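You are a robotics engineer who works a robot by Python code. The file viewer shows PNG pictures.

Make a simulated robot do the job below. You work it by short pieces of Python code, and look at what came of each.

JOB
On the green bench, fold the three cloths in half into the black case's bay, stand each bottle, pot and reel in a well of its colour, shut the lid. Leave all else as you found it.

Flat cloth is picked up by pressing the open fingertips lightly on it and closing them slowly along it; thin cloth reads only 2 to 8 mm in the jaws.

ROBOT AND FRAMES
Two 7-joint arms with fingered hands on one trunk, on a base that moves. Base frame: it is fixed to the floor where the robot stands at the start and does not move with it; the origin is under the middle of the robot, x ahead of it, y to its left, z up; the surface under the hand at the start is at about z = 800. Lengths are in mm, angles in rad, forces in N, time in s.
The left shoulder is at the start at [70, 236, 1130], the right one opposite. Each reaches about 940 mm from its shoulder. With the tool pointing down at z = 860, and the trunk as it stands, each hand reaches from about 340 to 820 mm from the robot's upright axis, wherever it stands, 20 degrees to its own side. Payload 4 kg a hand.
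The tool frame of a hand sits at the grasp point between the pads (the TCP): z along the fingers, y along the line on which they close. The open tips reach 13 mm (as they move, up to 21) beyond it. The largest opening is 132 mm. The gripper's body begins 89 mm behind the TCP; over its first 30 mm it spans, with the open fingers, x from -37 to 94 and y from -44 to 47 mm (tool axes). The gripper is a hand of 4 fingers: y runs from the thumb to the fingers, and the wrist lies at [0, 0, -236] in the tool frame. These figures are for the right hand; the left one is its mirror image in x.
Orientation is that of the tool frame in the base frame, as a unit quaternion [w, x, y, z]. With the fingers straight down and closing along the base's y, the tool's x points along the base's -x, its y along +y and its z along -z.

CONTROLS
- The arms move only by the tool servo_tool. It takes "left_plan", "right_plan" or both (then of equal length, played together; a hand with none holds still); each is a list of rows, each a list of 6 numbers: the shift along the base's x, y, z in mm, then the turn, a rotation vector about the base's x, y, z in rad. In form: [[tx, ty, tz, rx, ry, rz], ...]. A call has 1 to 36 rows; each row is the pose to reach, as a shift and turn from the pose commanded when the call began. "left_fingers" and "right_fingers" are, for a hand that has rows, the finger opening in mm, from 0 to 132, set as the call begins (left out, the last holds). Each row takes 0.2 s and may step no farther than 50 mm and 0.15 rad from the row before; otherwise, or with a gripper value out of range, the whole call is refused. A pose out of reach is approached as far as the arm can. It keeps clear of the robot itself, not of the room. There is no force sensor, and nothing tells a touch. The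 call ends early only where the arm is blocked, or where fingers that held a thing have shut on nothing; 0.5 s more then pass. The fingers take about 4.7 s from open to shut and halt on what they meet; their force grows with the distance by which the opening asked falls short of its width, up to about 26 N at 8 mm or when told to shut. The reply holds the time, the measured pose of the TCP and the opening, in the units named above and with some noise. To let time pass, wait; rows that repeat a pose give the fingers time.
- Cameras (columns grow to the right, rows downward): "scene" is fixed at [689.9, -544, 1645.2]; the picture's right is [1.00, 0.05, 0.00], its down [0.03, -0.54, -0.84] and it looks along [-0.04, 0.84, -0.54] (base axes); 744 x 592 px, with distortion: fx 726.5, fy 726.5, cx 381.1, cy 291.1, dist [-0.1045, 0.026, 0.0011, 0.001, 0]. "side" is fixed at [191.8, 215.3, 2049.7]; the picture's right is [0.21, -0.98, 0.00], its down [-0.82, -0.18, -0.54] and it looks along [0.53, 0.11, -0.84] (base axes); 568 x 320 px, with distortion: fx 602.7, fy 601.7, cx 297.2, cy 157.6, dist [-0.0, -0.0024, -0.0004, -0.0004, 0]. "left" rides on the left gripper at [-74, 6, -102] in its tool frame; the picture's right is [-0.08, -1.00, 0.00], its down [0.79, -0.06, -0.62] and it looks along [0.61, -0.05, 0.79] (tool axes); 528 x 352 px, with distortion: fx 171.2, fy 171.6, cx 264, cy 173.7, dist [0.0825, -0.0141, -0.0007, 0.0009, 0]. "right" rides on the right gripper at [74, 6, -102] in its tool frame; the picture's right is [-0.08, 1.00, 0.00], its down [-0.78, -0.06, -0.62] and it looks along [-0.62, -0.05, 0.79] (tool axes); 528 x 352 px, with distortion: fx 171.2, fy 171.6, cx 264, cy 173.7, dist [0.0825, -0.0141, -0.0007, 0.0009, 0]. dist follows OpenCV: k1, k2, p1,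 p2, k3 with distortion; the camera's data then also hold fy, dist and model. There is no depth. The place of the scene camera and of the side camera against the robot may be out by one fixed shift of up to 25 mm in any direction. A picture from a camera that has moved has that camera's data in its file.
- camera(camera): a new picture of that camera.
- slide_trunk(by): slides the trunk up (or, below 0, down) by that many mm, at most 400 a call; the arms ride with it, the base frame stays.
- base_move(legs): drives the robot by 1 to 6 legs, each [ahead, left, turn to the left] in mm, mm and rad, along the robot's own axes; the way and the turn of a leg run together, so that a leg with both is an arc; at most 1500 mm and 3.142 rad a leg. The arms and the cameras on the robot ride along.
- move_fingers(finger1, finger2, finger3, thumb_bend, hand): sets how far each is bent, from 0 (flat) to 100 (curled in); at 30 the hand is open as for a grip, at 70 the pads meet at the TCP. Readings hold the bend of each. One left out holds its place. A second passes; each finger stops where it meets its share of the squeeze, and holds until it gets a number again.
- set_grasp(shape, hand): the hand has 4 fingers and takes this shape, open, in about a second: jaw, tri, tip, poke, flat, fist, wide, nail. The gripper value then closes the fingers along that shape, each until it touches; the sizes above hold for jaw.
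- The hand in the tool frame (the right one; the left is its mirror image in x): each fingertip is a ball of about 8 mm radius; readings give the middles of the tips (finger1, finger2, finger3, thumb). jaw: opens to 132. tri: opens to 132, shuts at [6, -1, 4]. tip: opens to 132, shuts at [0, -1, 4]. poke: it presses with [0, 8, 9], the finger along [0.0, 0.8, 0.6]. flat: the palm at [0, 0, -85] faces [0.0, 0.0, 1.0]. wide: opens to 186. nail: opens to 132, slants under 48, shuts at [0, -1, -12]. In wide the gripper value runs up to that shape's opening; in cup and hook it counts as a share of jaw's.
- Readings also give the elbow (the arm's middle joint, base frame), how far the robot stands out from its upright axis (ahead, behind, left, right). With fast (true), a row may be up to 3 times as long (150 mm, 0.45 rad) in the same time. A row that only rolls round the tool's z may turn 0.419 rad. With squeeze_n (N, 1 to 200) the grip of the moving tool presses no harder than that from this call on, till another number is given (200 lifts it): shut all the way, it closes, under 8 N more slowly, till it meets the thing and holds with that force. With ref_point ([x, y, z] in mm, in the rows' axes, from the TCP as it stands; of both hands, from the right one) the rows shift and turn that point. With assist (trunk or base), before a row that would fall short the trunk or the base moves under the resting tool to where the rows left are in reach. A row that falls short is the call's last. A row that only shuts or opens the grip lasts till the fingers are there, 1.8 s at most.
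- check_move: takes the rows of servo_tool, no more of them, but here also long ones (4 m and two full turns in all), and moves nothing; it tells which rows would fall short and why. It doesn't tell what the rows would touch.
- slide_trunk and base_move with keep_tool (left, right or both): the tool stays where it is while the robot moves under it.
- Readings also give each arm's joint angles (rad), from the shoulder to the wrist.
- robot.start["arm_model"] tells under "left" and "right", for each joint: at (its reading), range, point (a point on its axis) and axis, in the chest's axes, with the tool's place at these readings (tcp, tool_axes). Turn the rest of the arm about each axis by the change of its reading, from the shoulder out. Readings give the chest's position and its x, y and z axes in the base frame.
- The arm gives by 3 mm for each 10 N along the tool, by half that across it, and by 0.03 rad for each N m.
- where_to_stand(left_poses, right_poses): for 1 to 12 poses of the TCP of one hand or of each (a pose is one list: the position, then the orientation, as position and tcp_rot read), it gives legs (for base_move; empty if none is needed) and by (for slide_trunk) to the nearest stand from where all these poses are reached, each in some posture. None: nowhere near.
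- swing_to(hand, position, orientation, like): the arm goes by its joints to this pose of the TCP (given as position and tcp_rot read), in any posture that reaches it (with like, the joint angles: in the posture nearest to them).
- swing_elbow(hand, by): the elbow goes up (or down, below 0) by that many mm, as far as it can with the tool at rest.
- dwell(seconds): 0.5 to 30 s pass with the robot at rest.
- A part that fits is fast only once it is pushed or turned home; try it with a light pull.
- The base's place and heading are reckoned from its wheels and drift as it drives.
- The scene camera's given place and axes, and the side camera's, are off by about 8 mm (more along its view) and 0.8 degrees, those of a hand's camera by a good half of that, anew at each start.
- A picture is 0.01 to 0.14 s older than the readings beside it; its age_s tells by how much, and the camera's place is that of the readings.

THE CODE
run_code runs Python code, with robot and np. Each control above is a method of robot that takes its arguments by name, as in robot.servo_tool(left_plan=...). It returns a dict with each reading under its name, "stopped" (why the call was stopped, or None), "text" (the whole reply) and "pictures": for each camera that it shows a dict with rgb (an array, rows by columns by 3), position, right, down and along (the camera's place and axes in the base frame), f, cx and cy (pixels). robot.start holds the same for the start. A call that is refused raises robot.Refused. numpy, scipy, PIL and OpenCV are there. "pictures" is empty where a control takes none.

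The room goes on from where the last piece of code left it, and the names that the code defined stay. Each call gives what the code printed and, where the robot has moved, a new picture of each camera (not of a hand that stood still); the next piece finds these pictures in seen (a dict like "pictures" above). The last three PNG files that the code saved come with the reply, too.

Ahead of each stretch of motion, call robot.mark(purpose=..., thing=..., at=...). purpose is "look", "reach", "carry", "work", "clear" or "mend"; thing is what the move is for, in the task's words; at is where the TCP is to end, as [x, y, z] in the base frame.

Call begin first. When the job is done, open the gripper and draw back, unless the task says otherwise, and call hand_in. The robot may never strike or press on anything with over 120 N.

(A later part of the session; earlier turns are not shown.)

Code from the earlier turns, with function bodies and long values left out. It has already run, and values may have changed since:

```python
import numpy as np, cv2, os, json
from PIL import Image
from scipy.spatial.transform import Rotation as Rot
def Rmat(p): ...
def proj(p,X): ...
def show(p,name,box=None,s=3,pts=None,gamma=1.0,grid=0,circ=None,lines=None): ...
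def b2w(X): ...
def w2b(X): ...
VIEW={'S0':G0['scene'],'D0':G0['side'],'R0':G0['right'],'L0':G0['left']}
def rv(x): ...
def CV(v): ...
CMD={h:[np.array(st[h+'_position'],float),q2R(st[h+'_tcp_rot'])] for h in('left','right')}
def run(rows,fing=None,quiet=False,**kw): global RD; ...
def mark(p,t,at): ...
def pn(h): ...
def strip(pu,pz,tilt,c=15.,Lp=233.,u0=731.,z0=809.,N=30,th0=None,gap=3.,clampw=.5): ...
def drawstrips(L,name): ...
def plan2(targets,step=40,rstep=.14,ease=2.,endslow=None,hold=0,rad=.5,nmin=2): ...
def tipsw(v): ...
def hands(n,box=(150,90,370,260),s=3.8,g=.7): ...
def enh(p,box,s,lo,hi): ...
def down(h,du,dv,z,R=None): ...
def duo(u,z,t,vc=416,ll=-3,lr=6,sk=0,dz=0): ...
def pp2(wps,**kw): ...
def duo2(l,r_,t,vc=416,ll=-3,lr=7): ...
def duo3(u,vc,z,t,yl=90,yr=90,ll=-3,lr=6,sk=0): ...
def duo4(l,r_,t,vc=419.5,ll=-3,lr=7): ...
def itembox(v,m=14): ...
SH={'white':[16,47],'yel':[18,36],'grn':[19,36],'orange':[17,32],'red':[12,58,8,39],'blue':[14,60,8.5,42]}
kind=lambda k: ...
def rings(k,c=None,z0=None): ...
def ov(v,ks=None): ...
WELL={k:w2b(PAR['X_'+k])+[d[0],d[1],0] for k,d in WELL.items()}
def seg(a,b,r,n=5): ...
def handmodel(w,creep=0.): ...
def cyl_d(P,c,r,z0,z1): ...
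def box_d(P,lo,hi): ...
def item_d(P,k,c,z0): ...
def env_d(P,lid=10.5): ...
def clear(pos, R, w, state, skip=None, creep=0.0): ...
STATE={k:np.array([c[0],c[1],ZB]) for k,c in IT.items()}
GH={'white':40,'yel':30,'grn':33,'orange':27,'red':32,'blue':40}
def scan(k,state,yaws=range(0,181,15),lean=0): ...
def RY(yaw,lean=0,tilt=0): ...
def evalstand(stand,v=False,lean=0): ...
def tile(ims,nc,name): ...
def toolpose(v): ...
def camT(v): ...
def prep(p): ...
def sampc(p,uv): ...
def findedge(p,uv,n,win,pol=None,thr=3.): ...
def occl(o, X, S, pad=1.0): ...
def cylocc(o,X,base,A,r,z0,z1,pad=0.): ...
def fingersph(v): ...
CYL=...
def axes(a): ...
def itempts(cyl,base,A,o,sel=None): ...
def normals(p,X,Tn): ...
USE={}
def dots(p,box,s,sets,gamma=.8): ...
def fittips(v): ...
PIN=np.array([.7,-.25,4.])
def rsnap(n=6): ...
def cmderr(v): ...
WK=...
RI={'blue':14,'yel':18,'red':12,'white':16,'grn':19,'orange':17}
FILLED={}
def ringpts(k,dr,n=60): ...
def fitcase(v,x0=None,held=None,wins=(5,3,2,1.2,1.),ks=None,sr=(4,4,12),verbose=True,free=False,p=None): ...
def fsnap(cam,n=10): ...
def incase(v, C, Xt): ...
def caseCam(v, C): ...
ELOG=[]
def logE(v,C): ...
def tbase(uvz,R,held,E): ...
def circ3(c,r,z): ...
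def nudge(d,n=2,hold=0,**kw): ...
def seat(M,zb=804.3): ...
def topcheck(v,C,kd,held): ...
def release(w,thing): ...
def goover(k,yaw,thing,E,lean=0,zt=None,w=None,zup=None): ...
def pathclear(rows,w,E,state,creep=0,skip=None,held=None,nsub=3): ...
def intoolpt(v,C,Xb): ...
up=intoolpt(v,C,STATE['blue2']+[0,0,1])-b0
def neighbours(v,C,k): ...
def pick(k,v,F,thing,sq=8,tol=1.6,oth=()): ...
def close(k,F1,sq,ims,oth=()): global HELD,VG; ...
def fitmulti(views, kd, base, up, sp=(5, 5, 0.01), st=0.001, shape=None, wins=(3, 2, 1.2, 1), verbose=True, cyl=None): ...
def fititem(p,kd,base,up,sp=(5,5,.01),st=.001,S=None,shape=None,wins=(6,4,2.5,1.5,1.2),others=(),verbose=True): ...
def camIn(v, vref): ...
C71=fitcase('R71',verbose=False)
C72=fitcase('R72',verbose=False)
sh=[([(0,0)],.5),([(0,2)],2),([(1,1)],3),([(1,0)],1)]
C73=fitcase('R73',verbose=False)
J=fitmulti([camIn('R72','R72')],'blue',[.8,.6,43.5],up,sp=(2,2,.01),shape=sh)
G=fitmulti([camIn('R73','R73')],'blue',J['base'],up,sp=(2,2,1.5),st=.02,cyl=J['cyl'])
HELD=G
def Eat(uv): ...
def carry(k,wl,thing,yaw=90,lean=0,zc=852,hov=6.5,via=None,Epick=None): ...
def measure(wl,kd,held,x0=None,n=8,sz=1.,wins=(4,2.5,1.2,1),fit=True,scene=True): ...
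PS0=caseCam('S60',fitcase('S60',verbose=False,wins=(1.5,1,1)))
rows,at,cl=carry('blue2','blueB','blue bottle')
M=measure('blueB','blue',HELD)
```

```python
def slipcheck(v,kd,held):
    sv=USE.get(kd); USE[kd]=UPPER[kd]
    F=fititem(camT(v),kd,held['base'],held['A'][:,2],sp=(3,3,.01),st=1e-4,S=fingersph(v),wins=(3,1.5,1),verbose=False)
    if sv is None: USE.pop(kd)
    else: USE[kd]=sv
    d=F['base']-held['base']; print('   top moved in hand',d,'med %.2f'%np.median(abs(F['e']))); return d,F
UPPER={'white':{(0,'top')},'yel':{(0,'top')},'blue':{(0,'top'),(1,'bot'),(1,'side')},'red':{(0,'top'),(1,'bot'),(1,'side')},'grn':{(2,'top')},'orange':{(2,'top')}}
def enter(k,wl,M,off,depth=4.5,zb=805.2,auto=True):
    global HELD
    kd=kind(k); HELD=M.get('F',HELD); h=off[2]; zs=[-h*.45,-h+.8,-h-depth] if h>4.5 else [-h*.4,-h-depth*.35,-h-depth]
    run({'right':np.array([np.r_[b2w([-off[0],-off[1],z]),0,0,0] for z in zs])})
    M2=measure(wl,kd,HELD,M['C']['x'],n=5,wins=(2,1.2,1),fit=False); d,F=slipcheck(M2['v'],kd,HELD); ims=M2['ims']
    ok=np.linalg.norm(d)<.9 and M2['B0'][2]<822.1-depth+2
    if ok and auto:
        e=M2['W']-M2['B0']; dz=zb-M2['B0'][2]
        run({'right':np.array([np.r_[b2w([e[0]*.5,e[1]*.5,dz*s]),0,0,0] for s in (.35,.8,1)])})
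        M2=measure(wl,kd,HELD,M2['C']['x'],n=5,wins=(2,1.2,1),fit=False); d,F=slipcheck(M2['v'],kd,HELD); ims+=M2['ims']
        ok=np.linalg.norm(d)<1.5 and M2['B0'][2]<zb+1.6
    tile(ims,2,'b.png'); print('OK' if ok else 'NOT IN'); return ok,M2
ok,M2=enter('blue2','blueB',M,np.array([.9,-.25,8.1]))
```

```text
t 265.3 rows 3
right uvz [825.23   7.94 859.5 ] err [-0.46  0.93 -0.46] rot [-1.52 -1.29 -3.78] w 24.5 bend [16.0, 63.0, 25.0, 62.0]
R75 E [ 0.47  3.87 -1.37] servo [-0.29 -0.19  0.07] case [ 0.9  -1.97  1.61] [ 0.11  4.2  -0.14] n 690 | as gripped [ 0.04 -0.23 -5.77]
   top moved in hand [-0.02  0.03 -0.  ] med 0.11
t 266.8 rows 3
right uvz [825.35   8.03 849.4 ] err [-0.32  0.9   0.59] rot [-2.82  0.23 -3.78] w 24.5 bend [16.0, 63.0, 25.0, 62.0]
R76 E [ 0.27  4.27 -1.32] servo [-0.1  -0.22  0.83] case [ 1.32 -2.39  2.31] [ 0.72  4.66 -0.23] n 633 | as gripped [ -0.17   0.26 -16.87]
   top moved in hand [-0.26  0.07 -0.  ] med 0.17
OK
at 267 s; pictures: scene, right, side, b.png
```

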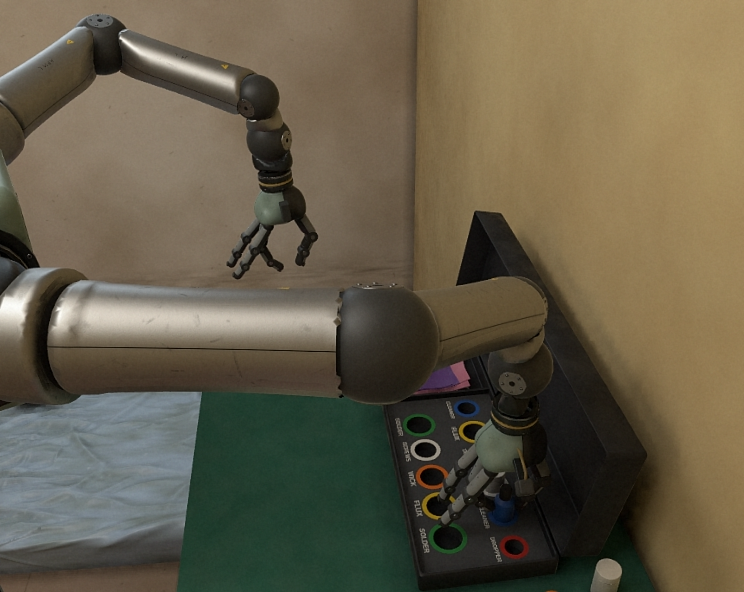

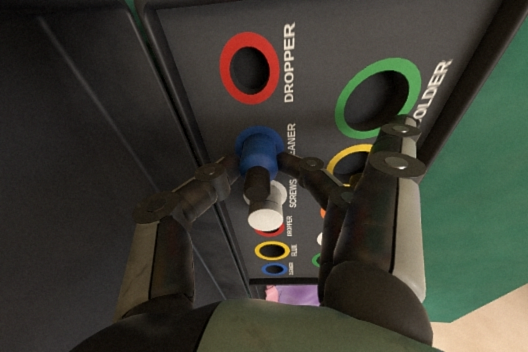

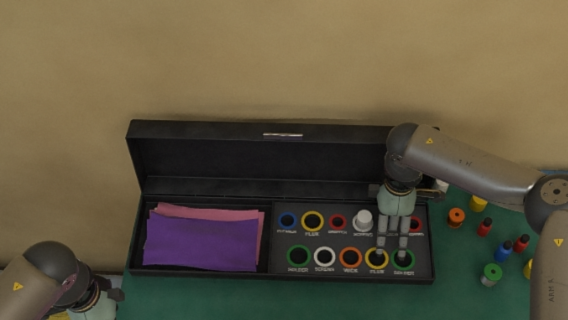

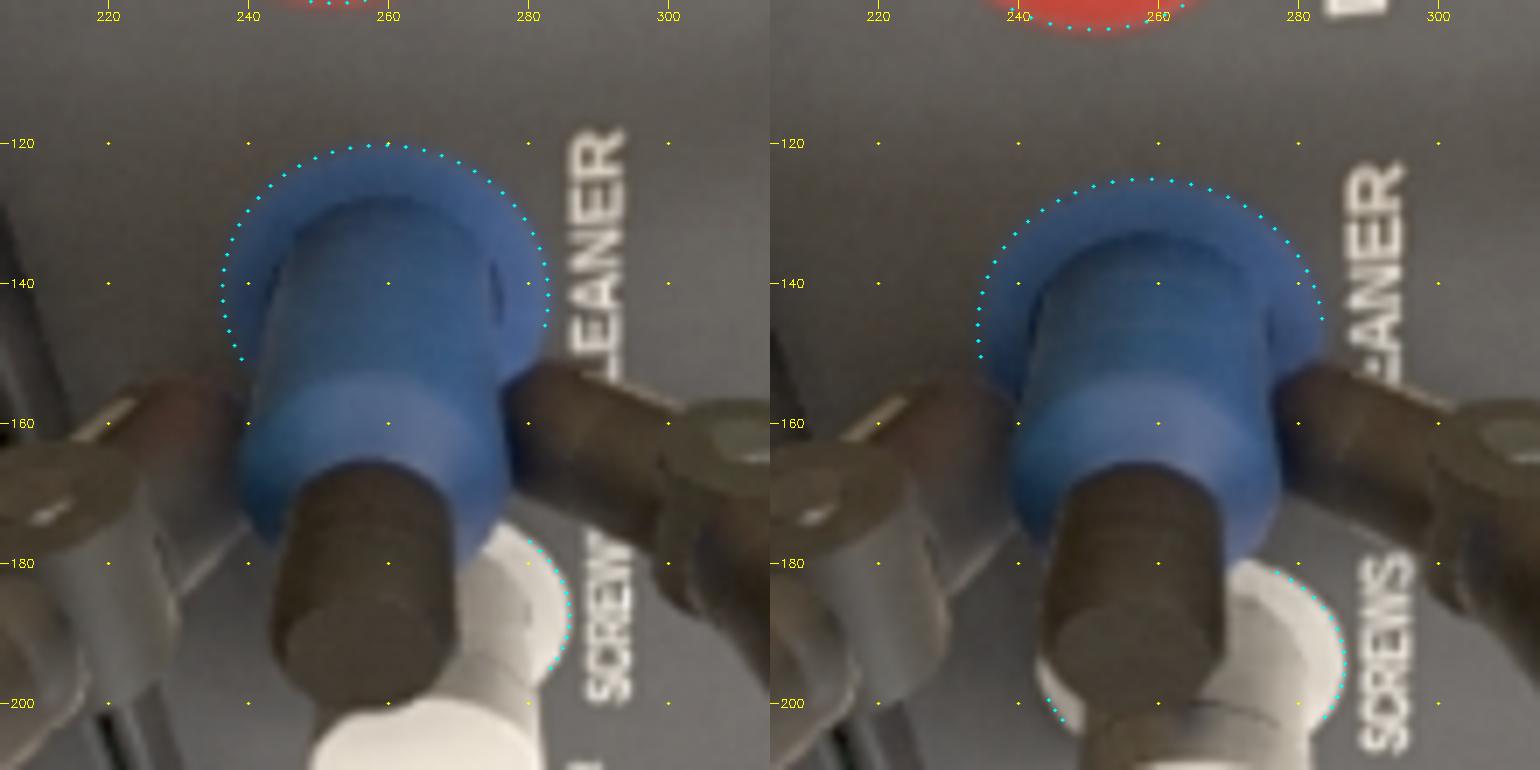

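```python
def done(k,wl,w,thing):
    release(w,thing); FILLED[wl]=805.; STATE[k]=np.r_[WELL[wl][:2],805.]
SH['blue']=[14,70,8.3,50]
def look(k,E,shape=None,sz=1.,g=.6):
    global VH,FH,OTH
    kd=kind(k); v=rsnap(8); Rt,t=toolpose(v); tt=VIEW[v]['tcp']-b2w([.2,-1.1,.1])*0
    off=t-(CMD['right'][0]+E); tin=lambda X:Rt.T@(b2w(X)-t+off*[1,1,0]+[0,0,t[2]-(VIEW[v]['tcp'][2]+E[2])])
    b0=tin(STATE[k]); up=Rt.T@rv(b2w([1,3.5,0])*1e-3)@[0,0,1]
    OTH=[(tin(c),Rt.T,CYL[kind(j)]) for j,c in STATE.items() if j!=k and np.linalg.norm(c[:2]-STATE[k][:2])<110]
    F=fititem(camT(v),kd,b0,up,S=fingersph(v),others=OTH,wins=(6,4,2.5,1.5))
    F=fititem(camT(v),kd,F['base'],up,sp=(3,3,sz),S=fingersph(v),others=OTH,shape=shape,wins=(3,2,1.2,1)); print(v,'expected',b0,'found',F['base'],F['cyl'].round(2).tolist())
    uv=proj(camT(v),F['base']+up*CYL[kd][-1][2]*.55); box=(uv[0]-35,uv[1]-40,uv[0]+35,uv[1]+40)
    tile([show(camT(v),None,box,10,gamma=g,grid=10),dots(camT(v),box,10,[(F['uv'],(255,0,255))],gamma=g)],2,'a.png'); VH,FH=v,F; return F
EP=b2w([0,2.7,-1.8])
done('blue2','blueB',48,'blue bottle')
rows,at=goover('yel2',66,'yellow pot',EP,zup=900); cl=pathclear(rows,48,EP,STATE)
if min(d for d,_ in cl.values())>4:
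    mark('reach','yellow pot',at); run(rows); F=look('yel2',EP,shape=[([(0,0)],.1),([(0,2)],2)])
```

```text
t 268.5 rows 1
right uvz [825.45   7.4  848.8 ] err [-0.22  0.27 -0.01] rot [-2.82  0.23 -3.78] w 47.0 bend [8.0, 56.0, 3.0, 56.0]
clear [('blue2', (9.9, 0)), ('rim', (10.4, 0)), ('yel2', (11.5, 11)), ('lid', (12.3, 0)), ('foam', (15.2, 0)), ('red2', (23.1, 10))]
t 271.9 rows 12
right uvz [ 734.66 -299.46  857.6 ] err [-0.28  1.11  0.3 ] rot [-0.   -0.    2.77] w 47.0 bend [5.0, 56.0, 2.0, 56.0]
yel d [2.25 2.61 0.  ] tilt [0.01 0.02] shape [] sd [0.07 0.06 0.01] [] n 92 med|e| 0.27 inl 0.97
yel d [-0.38  0.07  0.76] tilt [0.02 0.  ] shape [0.07 0.31] sd [0.33 0.06 0.72] [0.08 0.36] n 92 med|e| 0.11 inl 0.98
R77 expected [ 0.9  -0.27 56.33] found [-0.96  2.41 55.57] [[18.07, 0.0, 37.31]]
at 272 s; pictures: scene, right, side, a.png
```

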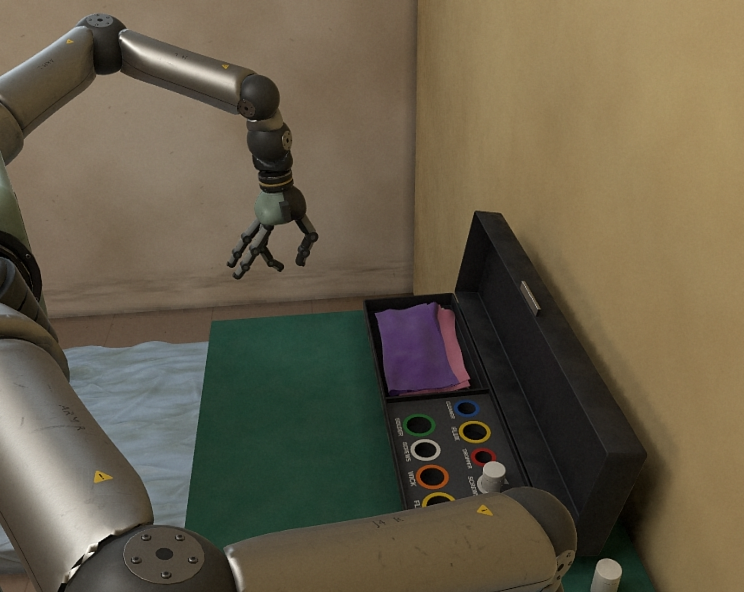

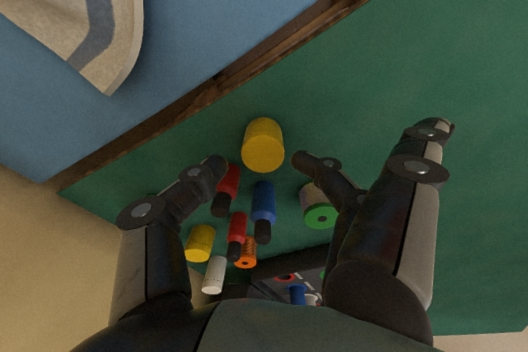

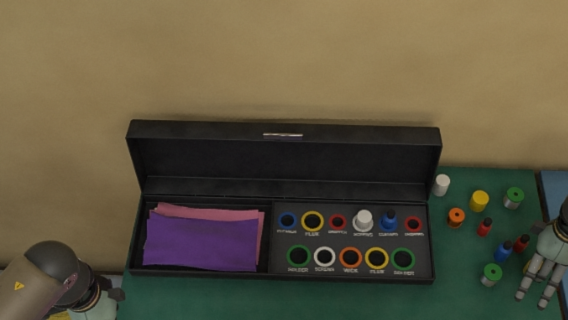

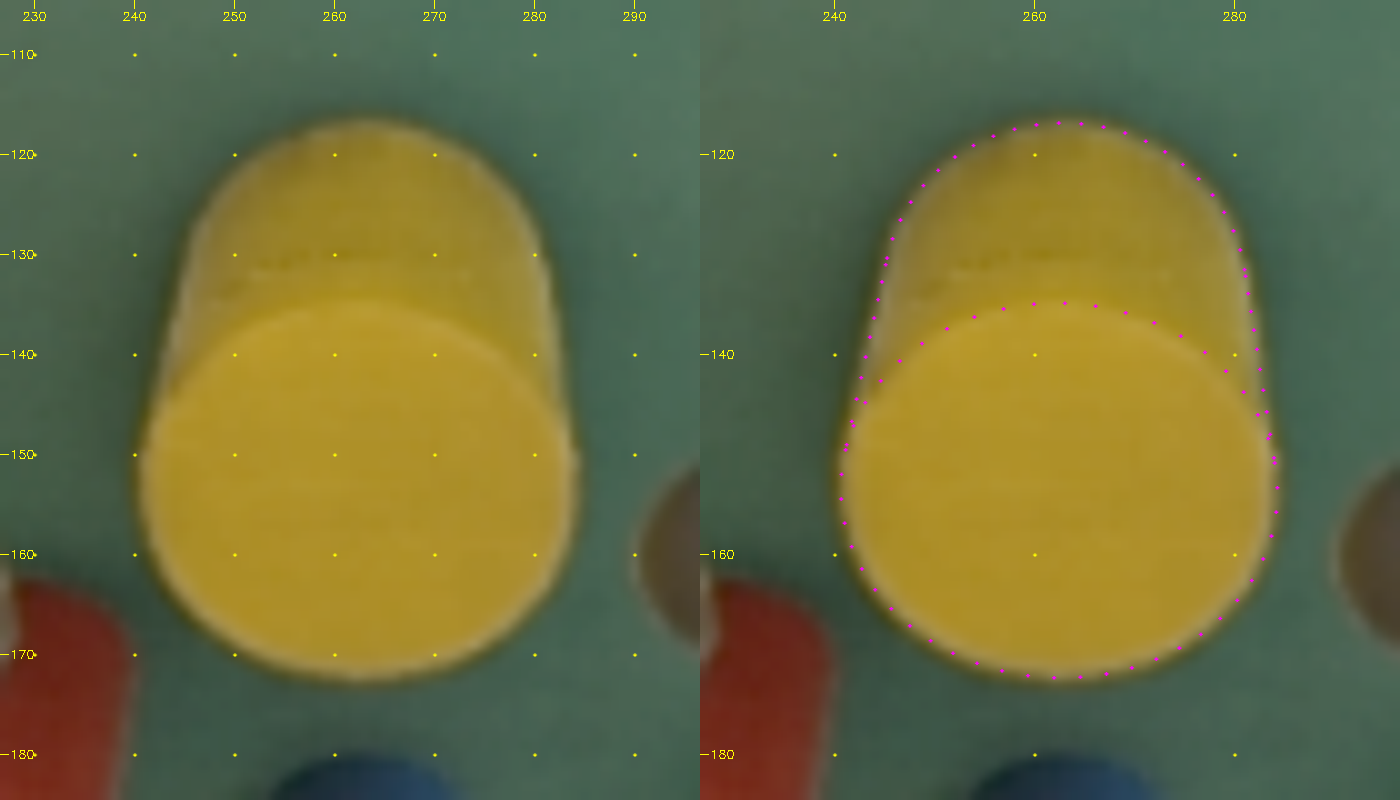

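```python
CYL['yel']=[(18.12,0,37.3)]; GH['yel']=29.5
H=pick('yel2',VH,FH,'yellow pot',sq=7,oth=OTH)
```

```text
t 273.0 rows 3
right uvz [ 732.58 -296.69  835.5 ] err [-0.76  1.14  0.26] rot [-0.   -0.    2.77] w 47.0 bend [5.0, 56.0, 2.0, 56.0]
yel d [-1.01  0.12 -0.38] tilt [0.01 0.01] shape [] sd [0.1  0.05 0.16] [] n 91 med|e| 0.10 inl 0.98
offset at pinch [ 0.58 -0.5   0.43]
t 274.5 rows 1
right uvz [ 732.78 -296.72  835.5 ] err [-0.57  1.11  0.26] rot [-0.   -0.    2.77] w 30.5 bend [14.0, 61.0, 10.0, 60.0]
yel d [-0.15  0.11 -0.13] tilt [ 0.22 -0.04] shape [] sd [0.11 0.08 0.14] [] n 89 med|e| 0.09 inl 0.97
held [ 1.55 -0.55 34.05] [-0.   -0.01 -1.  ]
at 274 s; pictures: scene, right, side, a.png
```

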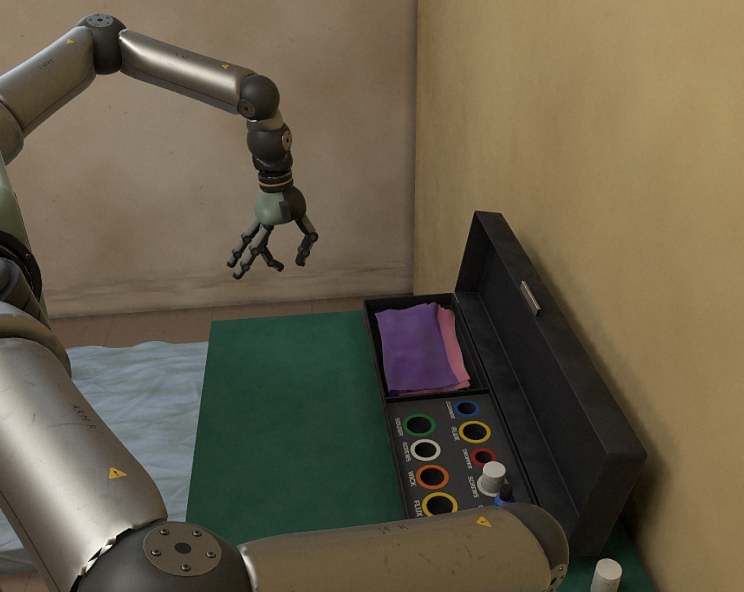

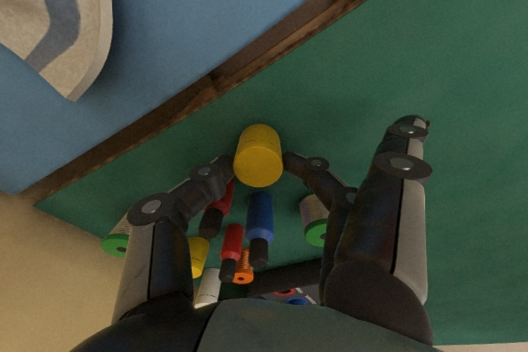

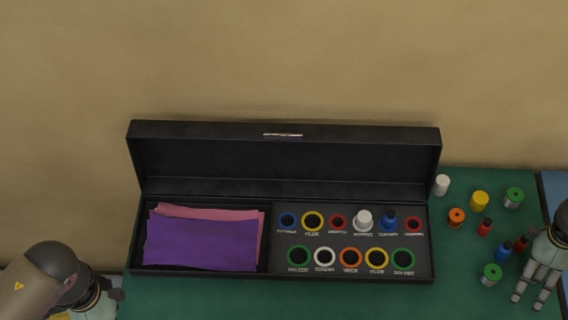

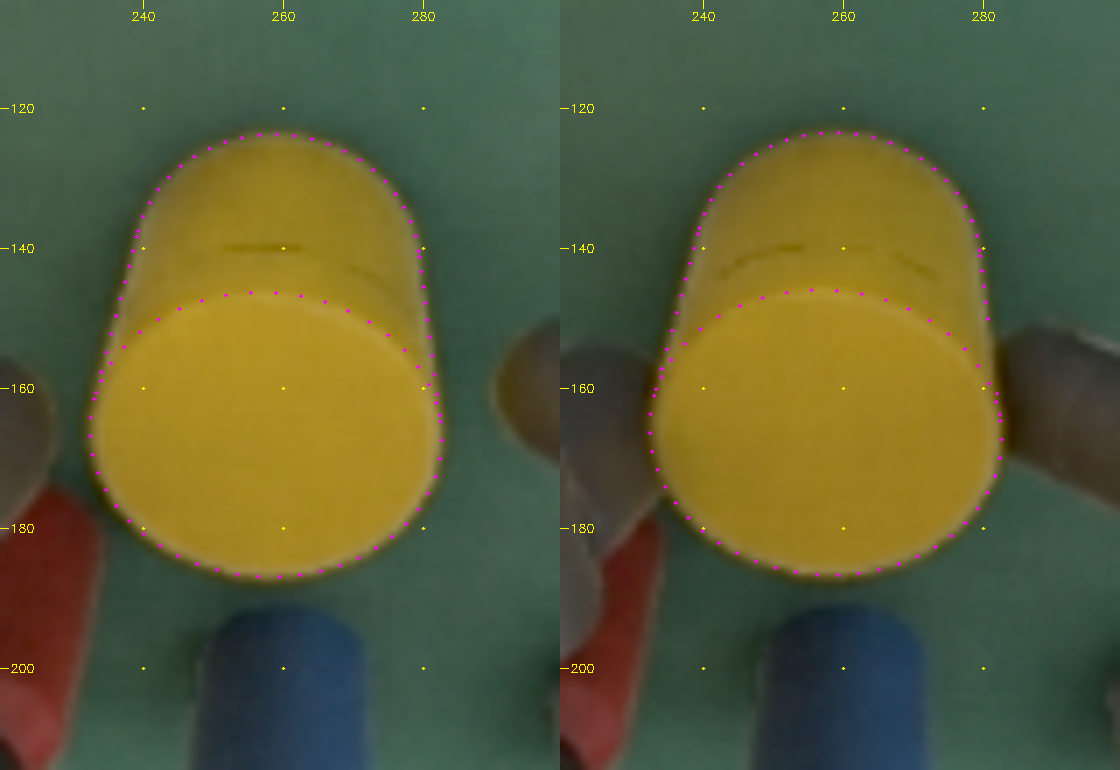

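```python
rows,at,cl=carry('yel2','yelB','yellow pot',zc=880)
if min(d for k_,(d,_) in cl.items())>4:
    mark('carry','yellow pot',at); r=run(rows); print(r['right_joint angles'])
    M=measure('yelB','yel',HELD); tile(M['ims'],2,'a.png')
```

```text
clear [('held-foam', (6.5, 18)), ('held-blue2', (12.6, 11)), ('held-blue1', (16.6, 5)), ('red2', (20.7, 0)), ('bench', (24.2, 0)), ('rim', (24.5, 18))]
t 279.3 rows 19
right uvz [823.93 176.98 864.2 ] err [0.02 0.78 0.15] rot [-0.23 -2.82 -3.78] w 30.5 bend [15.0, 61.0, 26.0, 60.0]
[1.602, 0.248, -2.053, 0.908, -1.199, 0.304, -0.442]
R80 E [-0.42  5.13 -1.29] servo [ 0.2  -0.27  0.27] case [ 2.27 -3.41  1.72] [-2.35  4.07  0.46] n 467 | as gripped [-0.13  1.09  6.56]
yel d [-0.01  0.02 -0.28] tilt [-0.29  0.32] shape [] sd [0.13 0.1  0.2 ] [] n 89 med|e| 0.13 inl 0.94
   hand fit [-0.16  1.09  6.28] lean deg [-0.33  0.18]
   scene - hand [0.35 0.59 0.  ] n 40 med 0.19
at 279 s; pictures: scene, right, side, a.png
```

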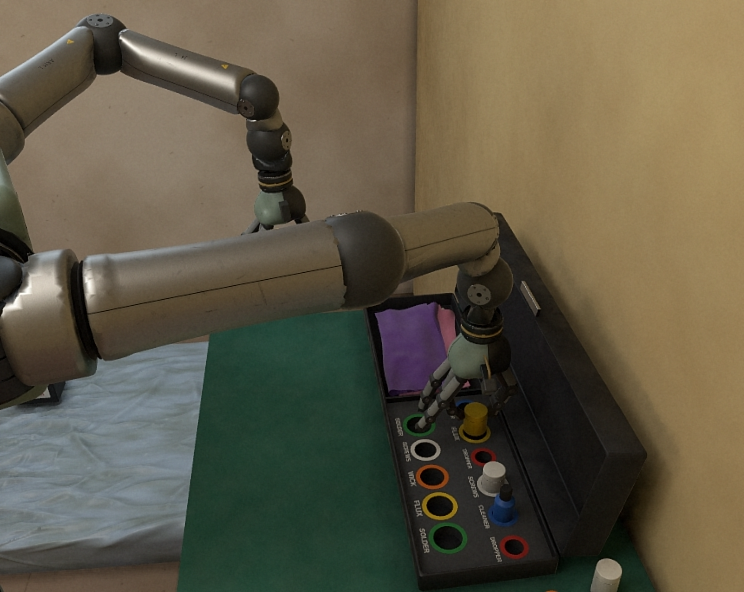

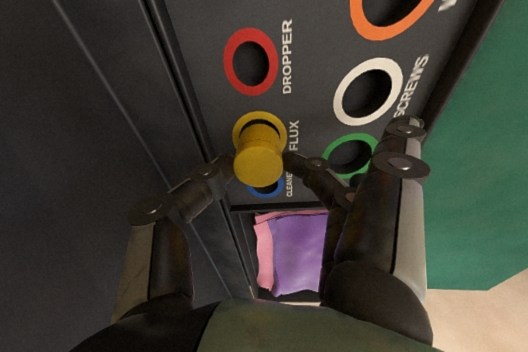

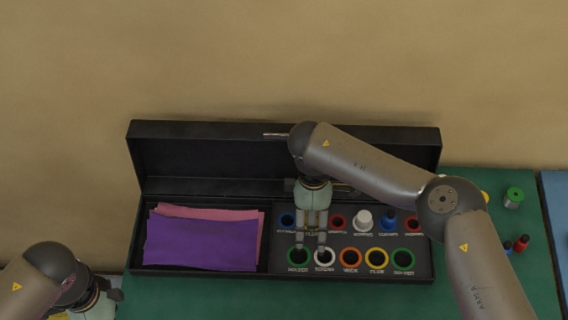

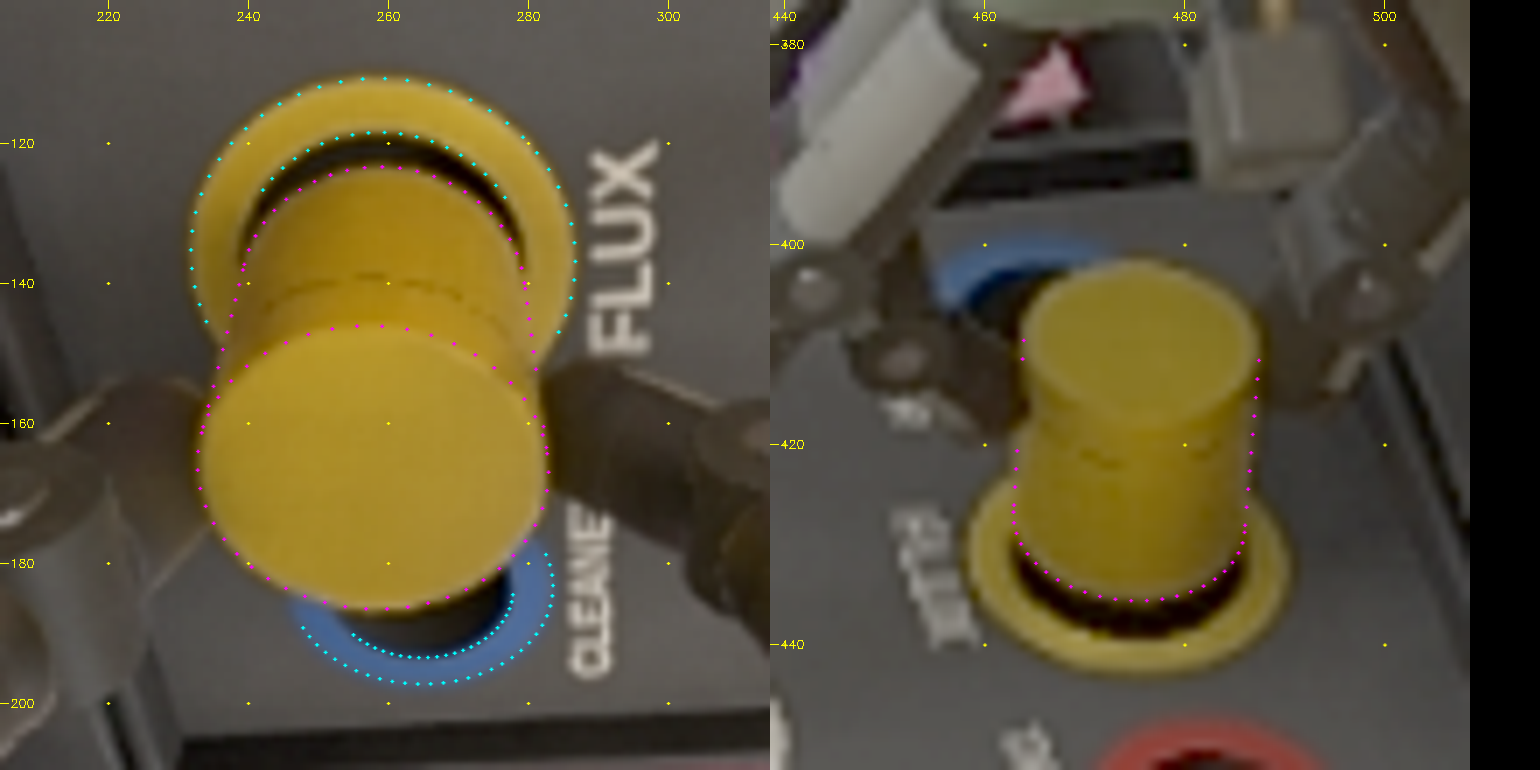

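```python
ok,M2=enter('yel2','yelB',M,np.array([-.2,.85,6.8]))
```

```text
t 280.4 rows 3
right uvz [823.52 176.33 853.4 ] err [-0.58  0.99  0.65] rot [-0.23 -2.82 -3.78] w 30.7 bend [15.0, 61.0, 26.0, 60.0]
R81 E [-0.92  4.7  -0.71] servo [-0.43 -0.19  0.75] case [ 2.12 -2.84  1.62] [-1.33  5.94  0.75] n 425 | as gripped [-0.38 -0.23 -4.44]
   top moved in hand [-0.09 -0.04  0.  ] med 0.15
t 281.2 rows 3
right uvz [824.26 175.91 841.5 ] err [-0.03  0.45  1.26] rot [-0.23 -2.82 -3.78] w 30.7 bend [15.0, 61.0, 26.0, 60.0]
R82 E [-0.64  4.45  1.19] servo [-0.05 -0.73  1.44] case [ 2.29 -3.11  0.39] [-0.7   5.91  0.23] n 416 | as gripped [  0.07  -0.37 -15.04]
   top moved in hand [-0.09 -0.06  0.  ] med 0.14
NOT IN
at 281 s; pictures: scene, right, side, b.png
```

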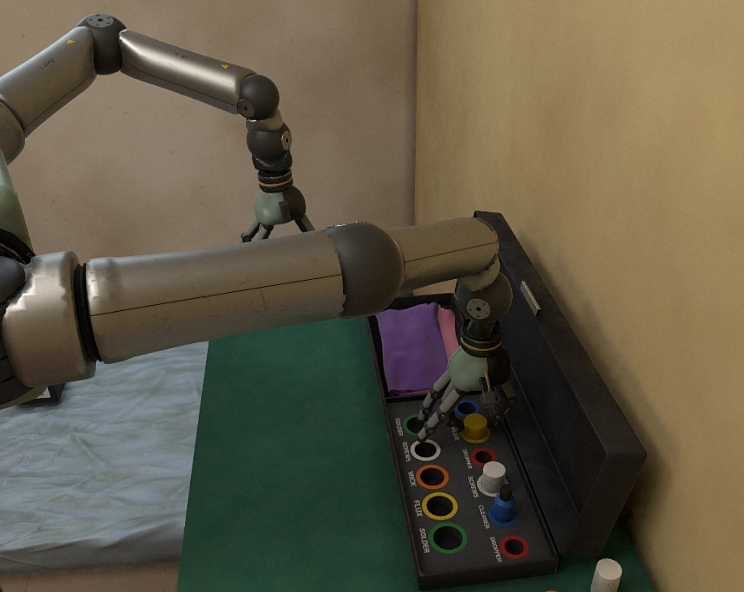

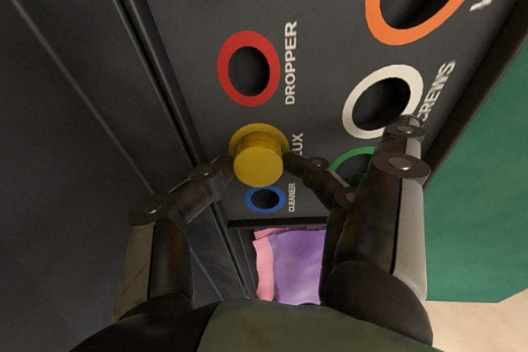

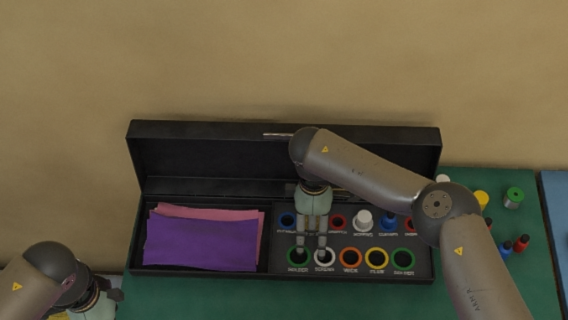

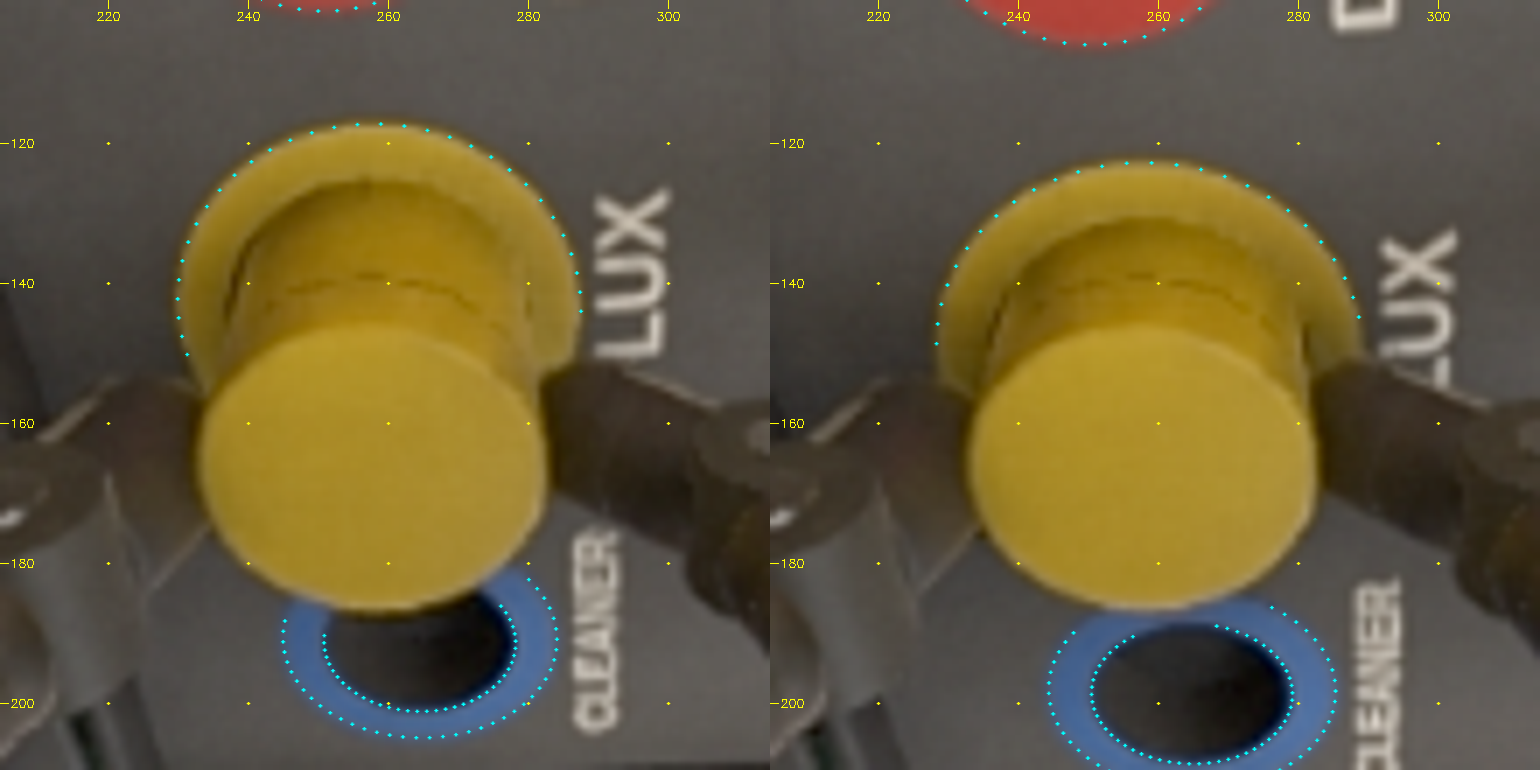

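```python
done('yel2','yelB',46,'yellow pot')
v=rsnap(5); C=fitcase(v,M2['C']['x'],verbose=False,wins=(2,1.2,1)); d,F=slipcheck(v,'yel',HELD); print('after release',incase(v,C,HELD['base'])-WELL['yelB'])
EP=b2w([.8,1.5,-1.8]); SH['red']=[12,60,8,42]
rows,at=goover('red2',100,'red bottle',EP,zup=897); cl=pathclear(rows,42,EP,STATE)
if min(d for d,_ in cl.values())>4:
    mark('reach','red bottle',at); run(rows,{'right':40}); CYL['red']=[(12.1,0,37),(7.5,41,57)]; USE['red']=USE['blue']; F=look('red2',EP,shape=[([(0,0)],.1),([(0,2)],3),([(1,1)],3),([(1,0)],1)])
```

```text
t 282.9 rows 1
right uvz [823.61 175.61 841.  ] err [-0.69  0.15  0.76] rot [-0.23 -2.82 -3.78] w 44.9 bend [3.0, 56.0, 2.0, 57.0]
   top moved in hand [-1.21 -0.64  0.01] med 0.12
after release [ -0.21  -0.8  -17.2 ]
clear [('yel2', (1.8, 0)), ('foam', (6.6, 0)), ('rim', (7.4, 0)), ('lid', (11.4, 0)), ('blue2', (14.6, 6)), ('red2', (15.8, 14))]
at 283 s; pictures: scene, right, side
```

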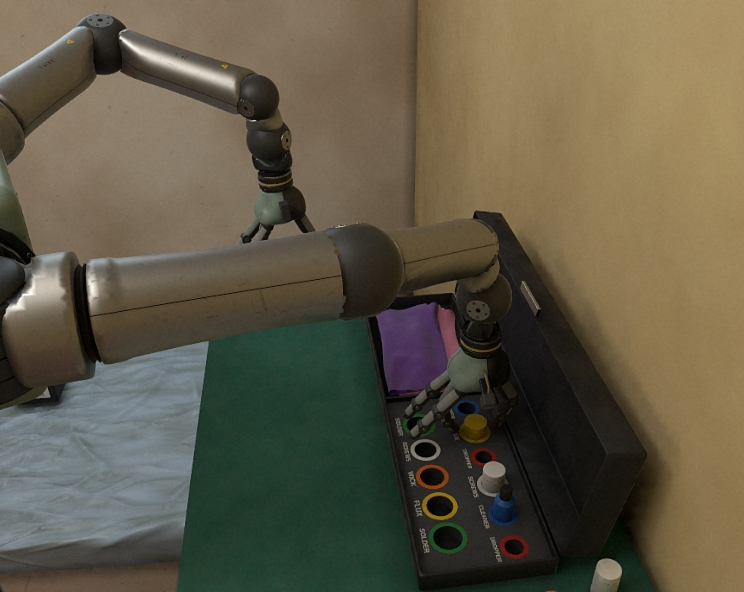

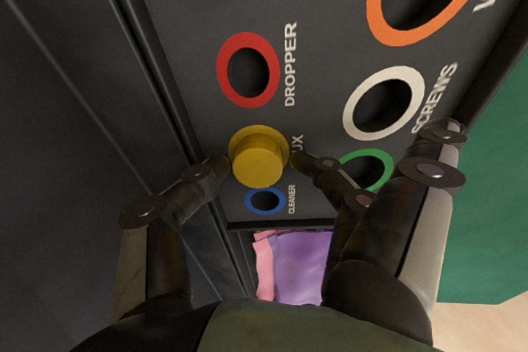

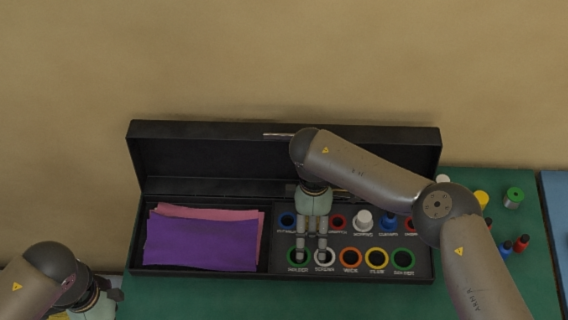

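```python
rows,at=goover('red2',100,'red bottle',EP,zup=897); cl=pathclear(rows,45,EP,STATE)
if min(d for k_,(d,_) in cl.items() if k_!='yel2')>4:
    mark('reach','red bottle',at); run(rows); CYL['red']=[(12.1,0,37),(7.5,41,57)]; USE['red']=USE['blue']; F=look('red2',EP,shape=[([(0,0)],.1),([(0,2)],3),([(1,1)],3),([(1,0)],1)])
def seated(ks=None,n=10):
    s=fsnap('scene',n); ps=dict(CV(s),**{q:PS0[q] for q in('position','right','down','along')}); out=[]
    for wl in (ks or FILLED):
        kd=WK[wl]; oth=[(b2w([*WELL[w_][:2],z]),np.eye(3),CYL[WK[w_]]) for w_,z in FILLED.items() if w_!=wl]
        G=fitmulti([dict(p=ps,oth=oth,use=UPPER[kd])],kd,b2w([*WELL[wl][:2],805]),[0,0,1],sp=(.7,.7,5),st=1e-4,wins=(3,1.5,1),verbose=False); print(wl,w2b(G['base'])-[*WELL[wl][:2],0],'n',len(G['e']),'med %.2f'%(np.median(abs(G['e'])) if len(G['e']) else 9)); out.append((G['uv'],(255,0,255)))
    Image.fromarray(dots(ps,(400,390,560,575),6,out,gamma=.6)).save('c.png')
seated()
```

```text
clear [('yel2', (3.3, 0)), ('rim', (6.0, 0)), ('foam', (6.6, 0)), ('lid', (10.0, 0)), ('blue2', (15.0, 6)), ('red2', (17.1, 14))]
t 287.0 rows 15
right uvz [ 787.32 -276.16  878.1 ] err [-0.36  1.    0.  ] rot [-1.39 -4.25 -5.85] w 44.9 bend [1.0, 56.0, 2.0, 56.0]
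red d [ 0.28 -0.62  0.  ] tilt [ 0.01 -0.04] shape [] sd [0.08 0.05 0.01] [] n 122 med|e| 0.20 inl 0.85
red d [ 0.27 -0.06  0.62] tilt [ 0.03 -0.01] shape [ 0.09 -1.7   0.13  0.58] sd [0.35 0.08 0.87] [0.07 0.5  0.47 0.08] n 120 med|e| 0.14 inl 0.97
R84 expected [ 0.73  0.   77.04] found [ 0.18 -0.68 76.42] [[12.19, 0.0, 35.3], [8.08, 41.13, 57.0]]
whB [ -0.01  -0.04 803.13] n 4 med 0.23
blueB [ -0.39   0.15 805.  ] n 4 med 0.25
yelB [ -0.03   0.19 806.08] n 48 med 0.10
at 287 s; pictures: scene, right, side, a.png, c.png
```

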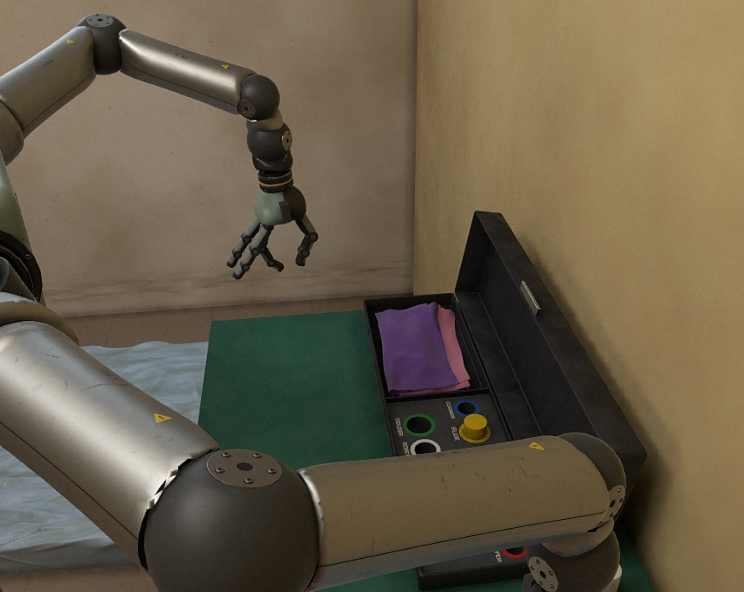

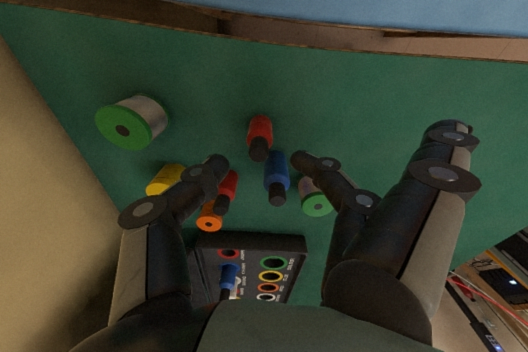

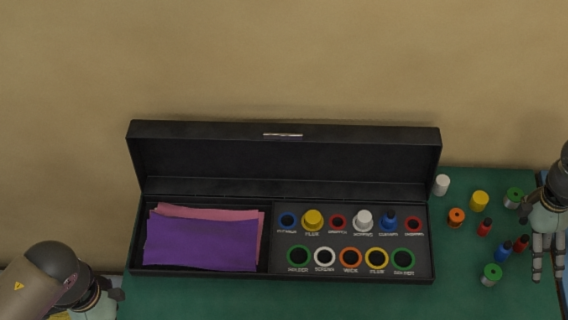

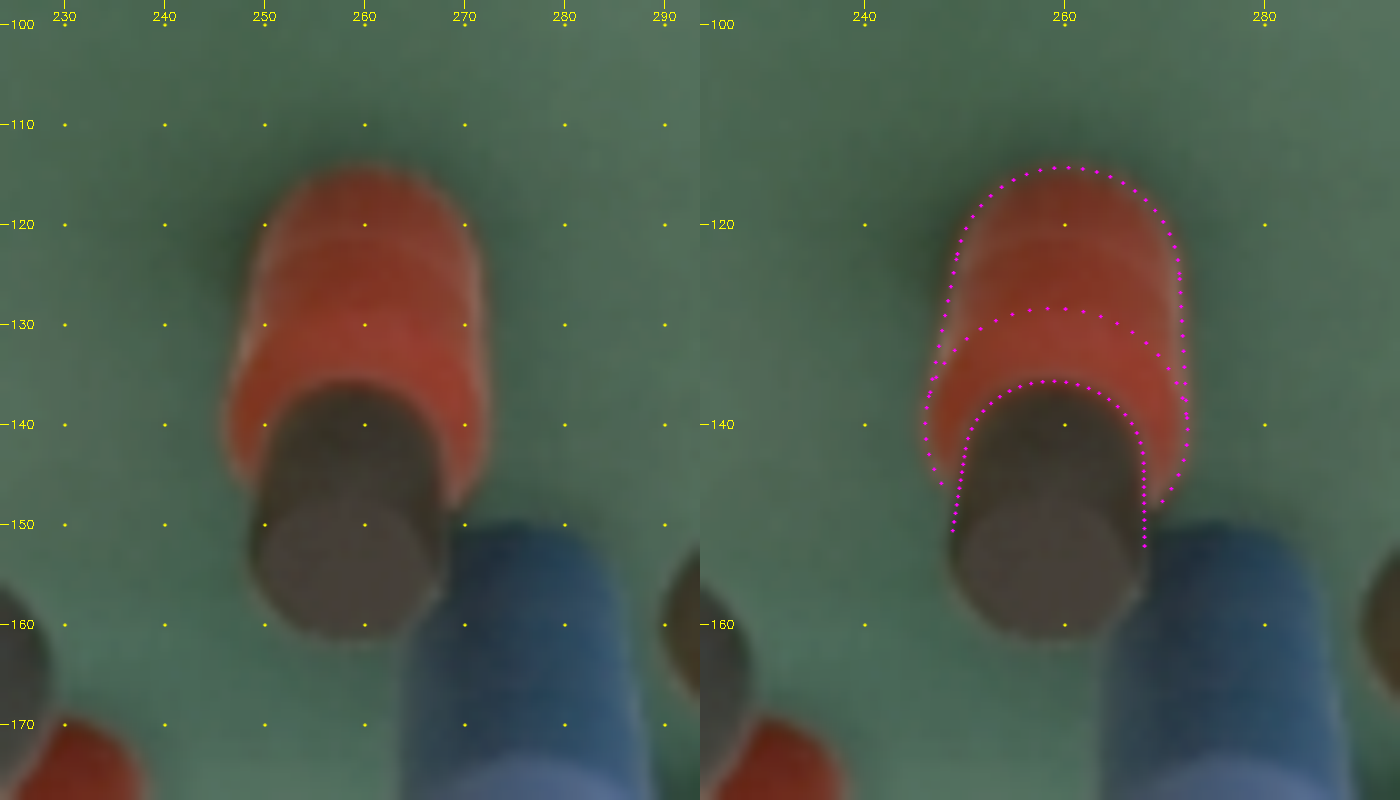

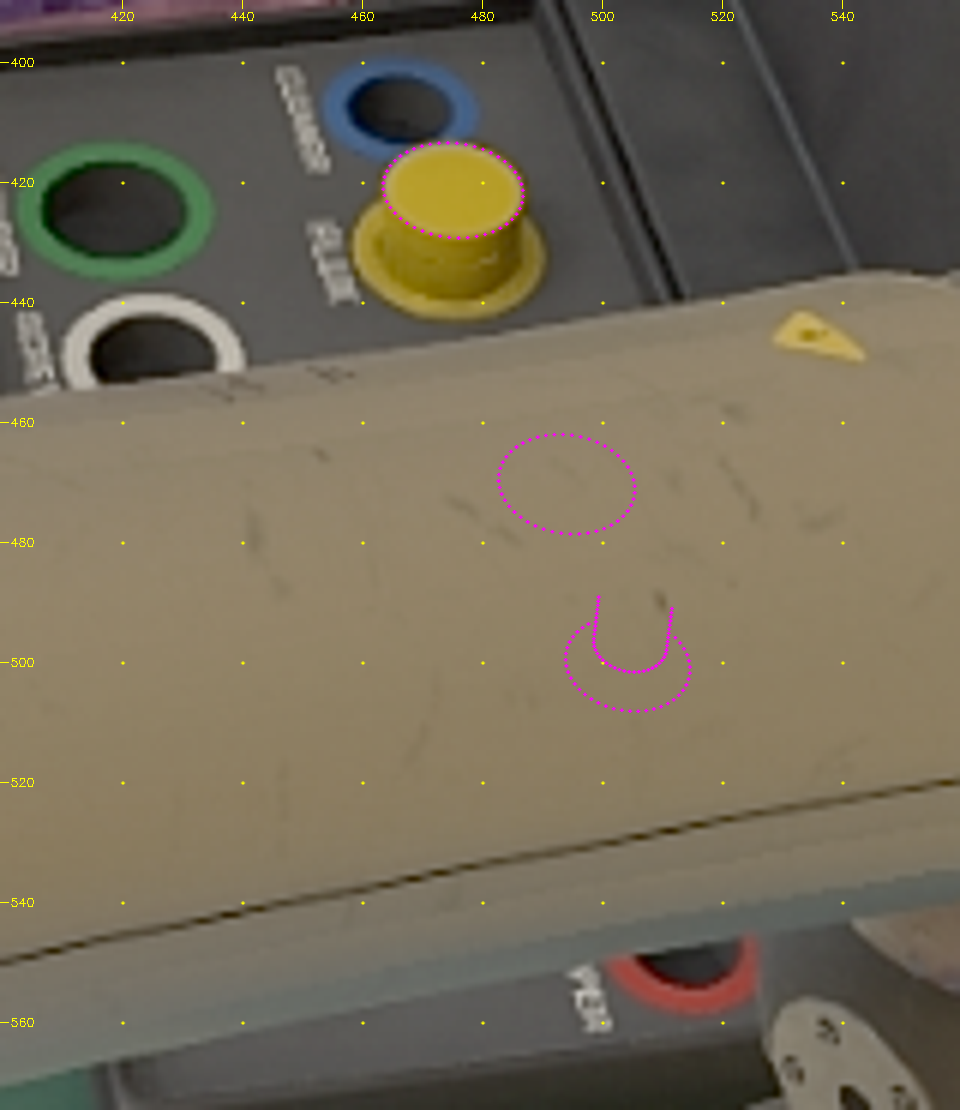

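```python
CYL['red']=[(12.17,0,35.5),(8.08,41.2,57)]; GH['red']=29.5
def pick(k,v,F,thing,sq=8,tol=1.7,oth=(),w=None,fix=False):
    kd=kind(k); Rt,t=toolpose(v); up=F['A'][:,2]; dW=Rt@(F['base']+GH[kd]*up-PIN); P0,R=CMD['right']
    rows=plan2({'right':[(P0+dW*[1,1,.35],R),(P0+dW,R)]},step=18,ease=1.5); mark('reach',thing,P0+dW); run(rows,{'right':w} if w else None)
    v1=rsnap(); Rt1,t1=toolpose(v1); mv=lambda X:Rt1.T@(Rt@X+t-t1); b1=mv(F['base']); up1=Rt1.T@Rt@up; oth=[(mv(b),Rt1.T@Rt@A,c) for b,A,c in oth]
    F1=fititem(camT(v1),kd,b1,up1,sp=(1.5,1.5,.7),S=fingersph(v1),wins=(3,1.5,1),others=oth); off=F1['base']+GH[kd]*up1-PIN; print('offset at pinch',off)
    ims=[dots(camT(v1),(220,105,300,215),7,[(F1['uv'],(255,0,255))],gamma=.65)]; global PRE; PRE=(v1,F1,oth)
    if np.hypot(*off[:2])>tol: tile(ims,2,'a.png'); print('NOT closing'); return None
    return close(k,F1,sq,ims,oth)
def close(k,F1,sq,ims,oth=()):
    global HELD,VG
    kd=kind(k); r=run({'right':np.zeros((1,6))},{'right':0},squeeze_n=sq); v2=rsnap(8)
    F2=fititem(camT(v2),kd,F1['base'],F1['A'][:,2],sp=(1.5,1.5,.6),st=.02,S=fingersph(v2),wins=(3,1.5,1),others=oth); print('held',F2['base'],F2['A'][:,2])
    ims.append(dots(camT(v2),(220,105,300,215),7,[(F2['uv'],(255,0,255))],gamma=.65)); tile(ims,2,'a.png'); HELD=F2; VG=v2; return F2
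H=pick('red2',VH,FH,'red bottle',sq=6,oth=OTH,w=36)
```

```text
t 288.4 rows 4
right uvz [ 788.21 -275.7   835.9 ] err [-0.17  0.84  0.72] rot [ 0.02 -2.83 -5.85] w 36.0 bend [1.0, 59.0, 2.0, 59.0]
red d [-0.9  -0.1  -0.44] tilt [ 0.01 -0.01] shape [] sd [0.17 0.05 0.3 ] [] n 119 med|e| 0.13 inl 0.92
offset at pinch [ 0.45 -0.33  0.95]
t 289.9 rows 1
right uvz [ 788.27 -275.91  835.5 ] err [-0.1   0.63  0.32] rot [ 0.02 -2.83 -5.85] w 19.4 bend [13.0, 64.0, 10.0, 64.0]
red d [0.48 0.08 0.9 ] tilt [-1.   -0.05] shape [] sd [0.17 0.08 0.35] [] n 118 med|e| 0.15 inl 0.92
held [ 0.68 -0.31 33.54] [ 0.    0.01 -1.  ]
at 290 s; pictures: scene, right, side, a.png
```

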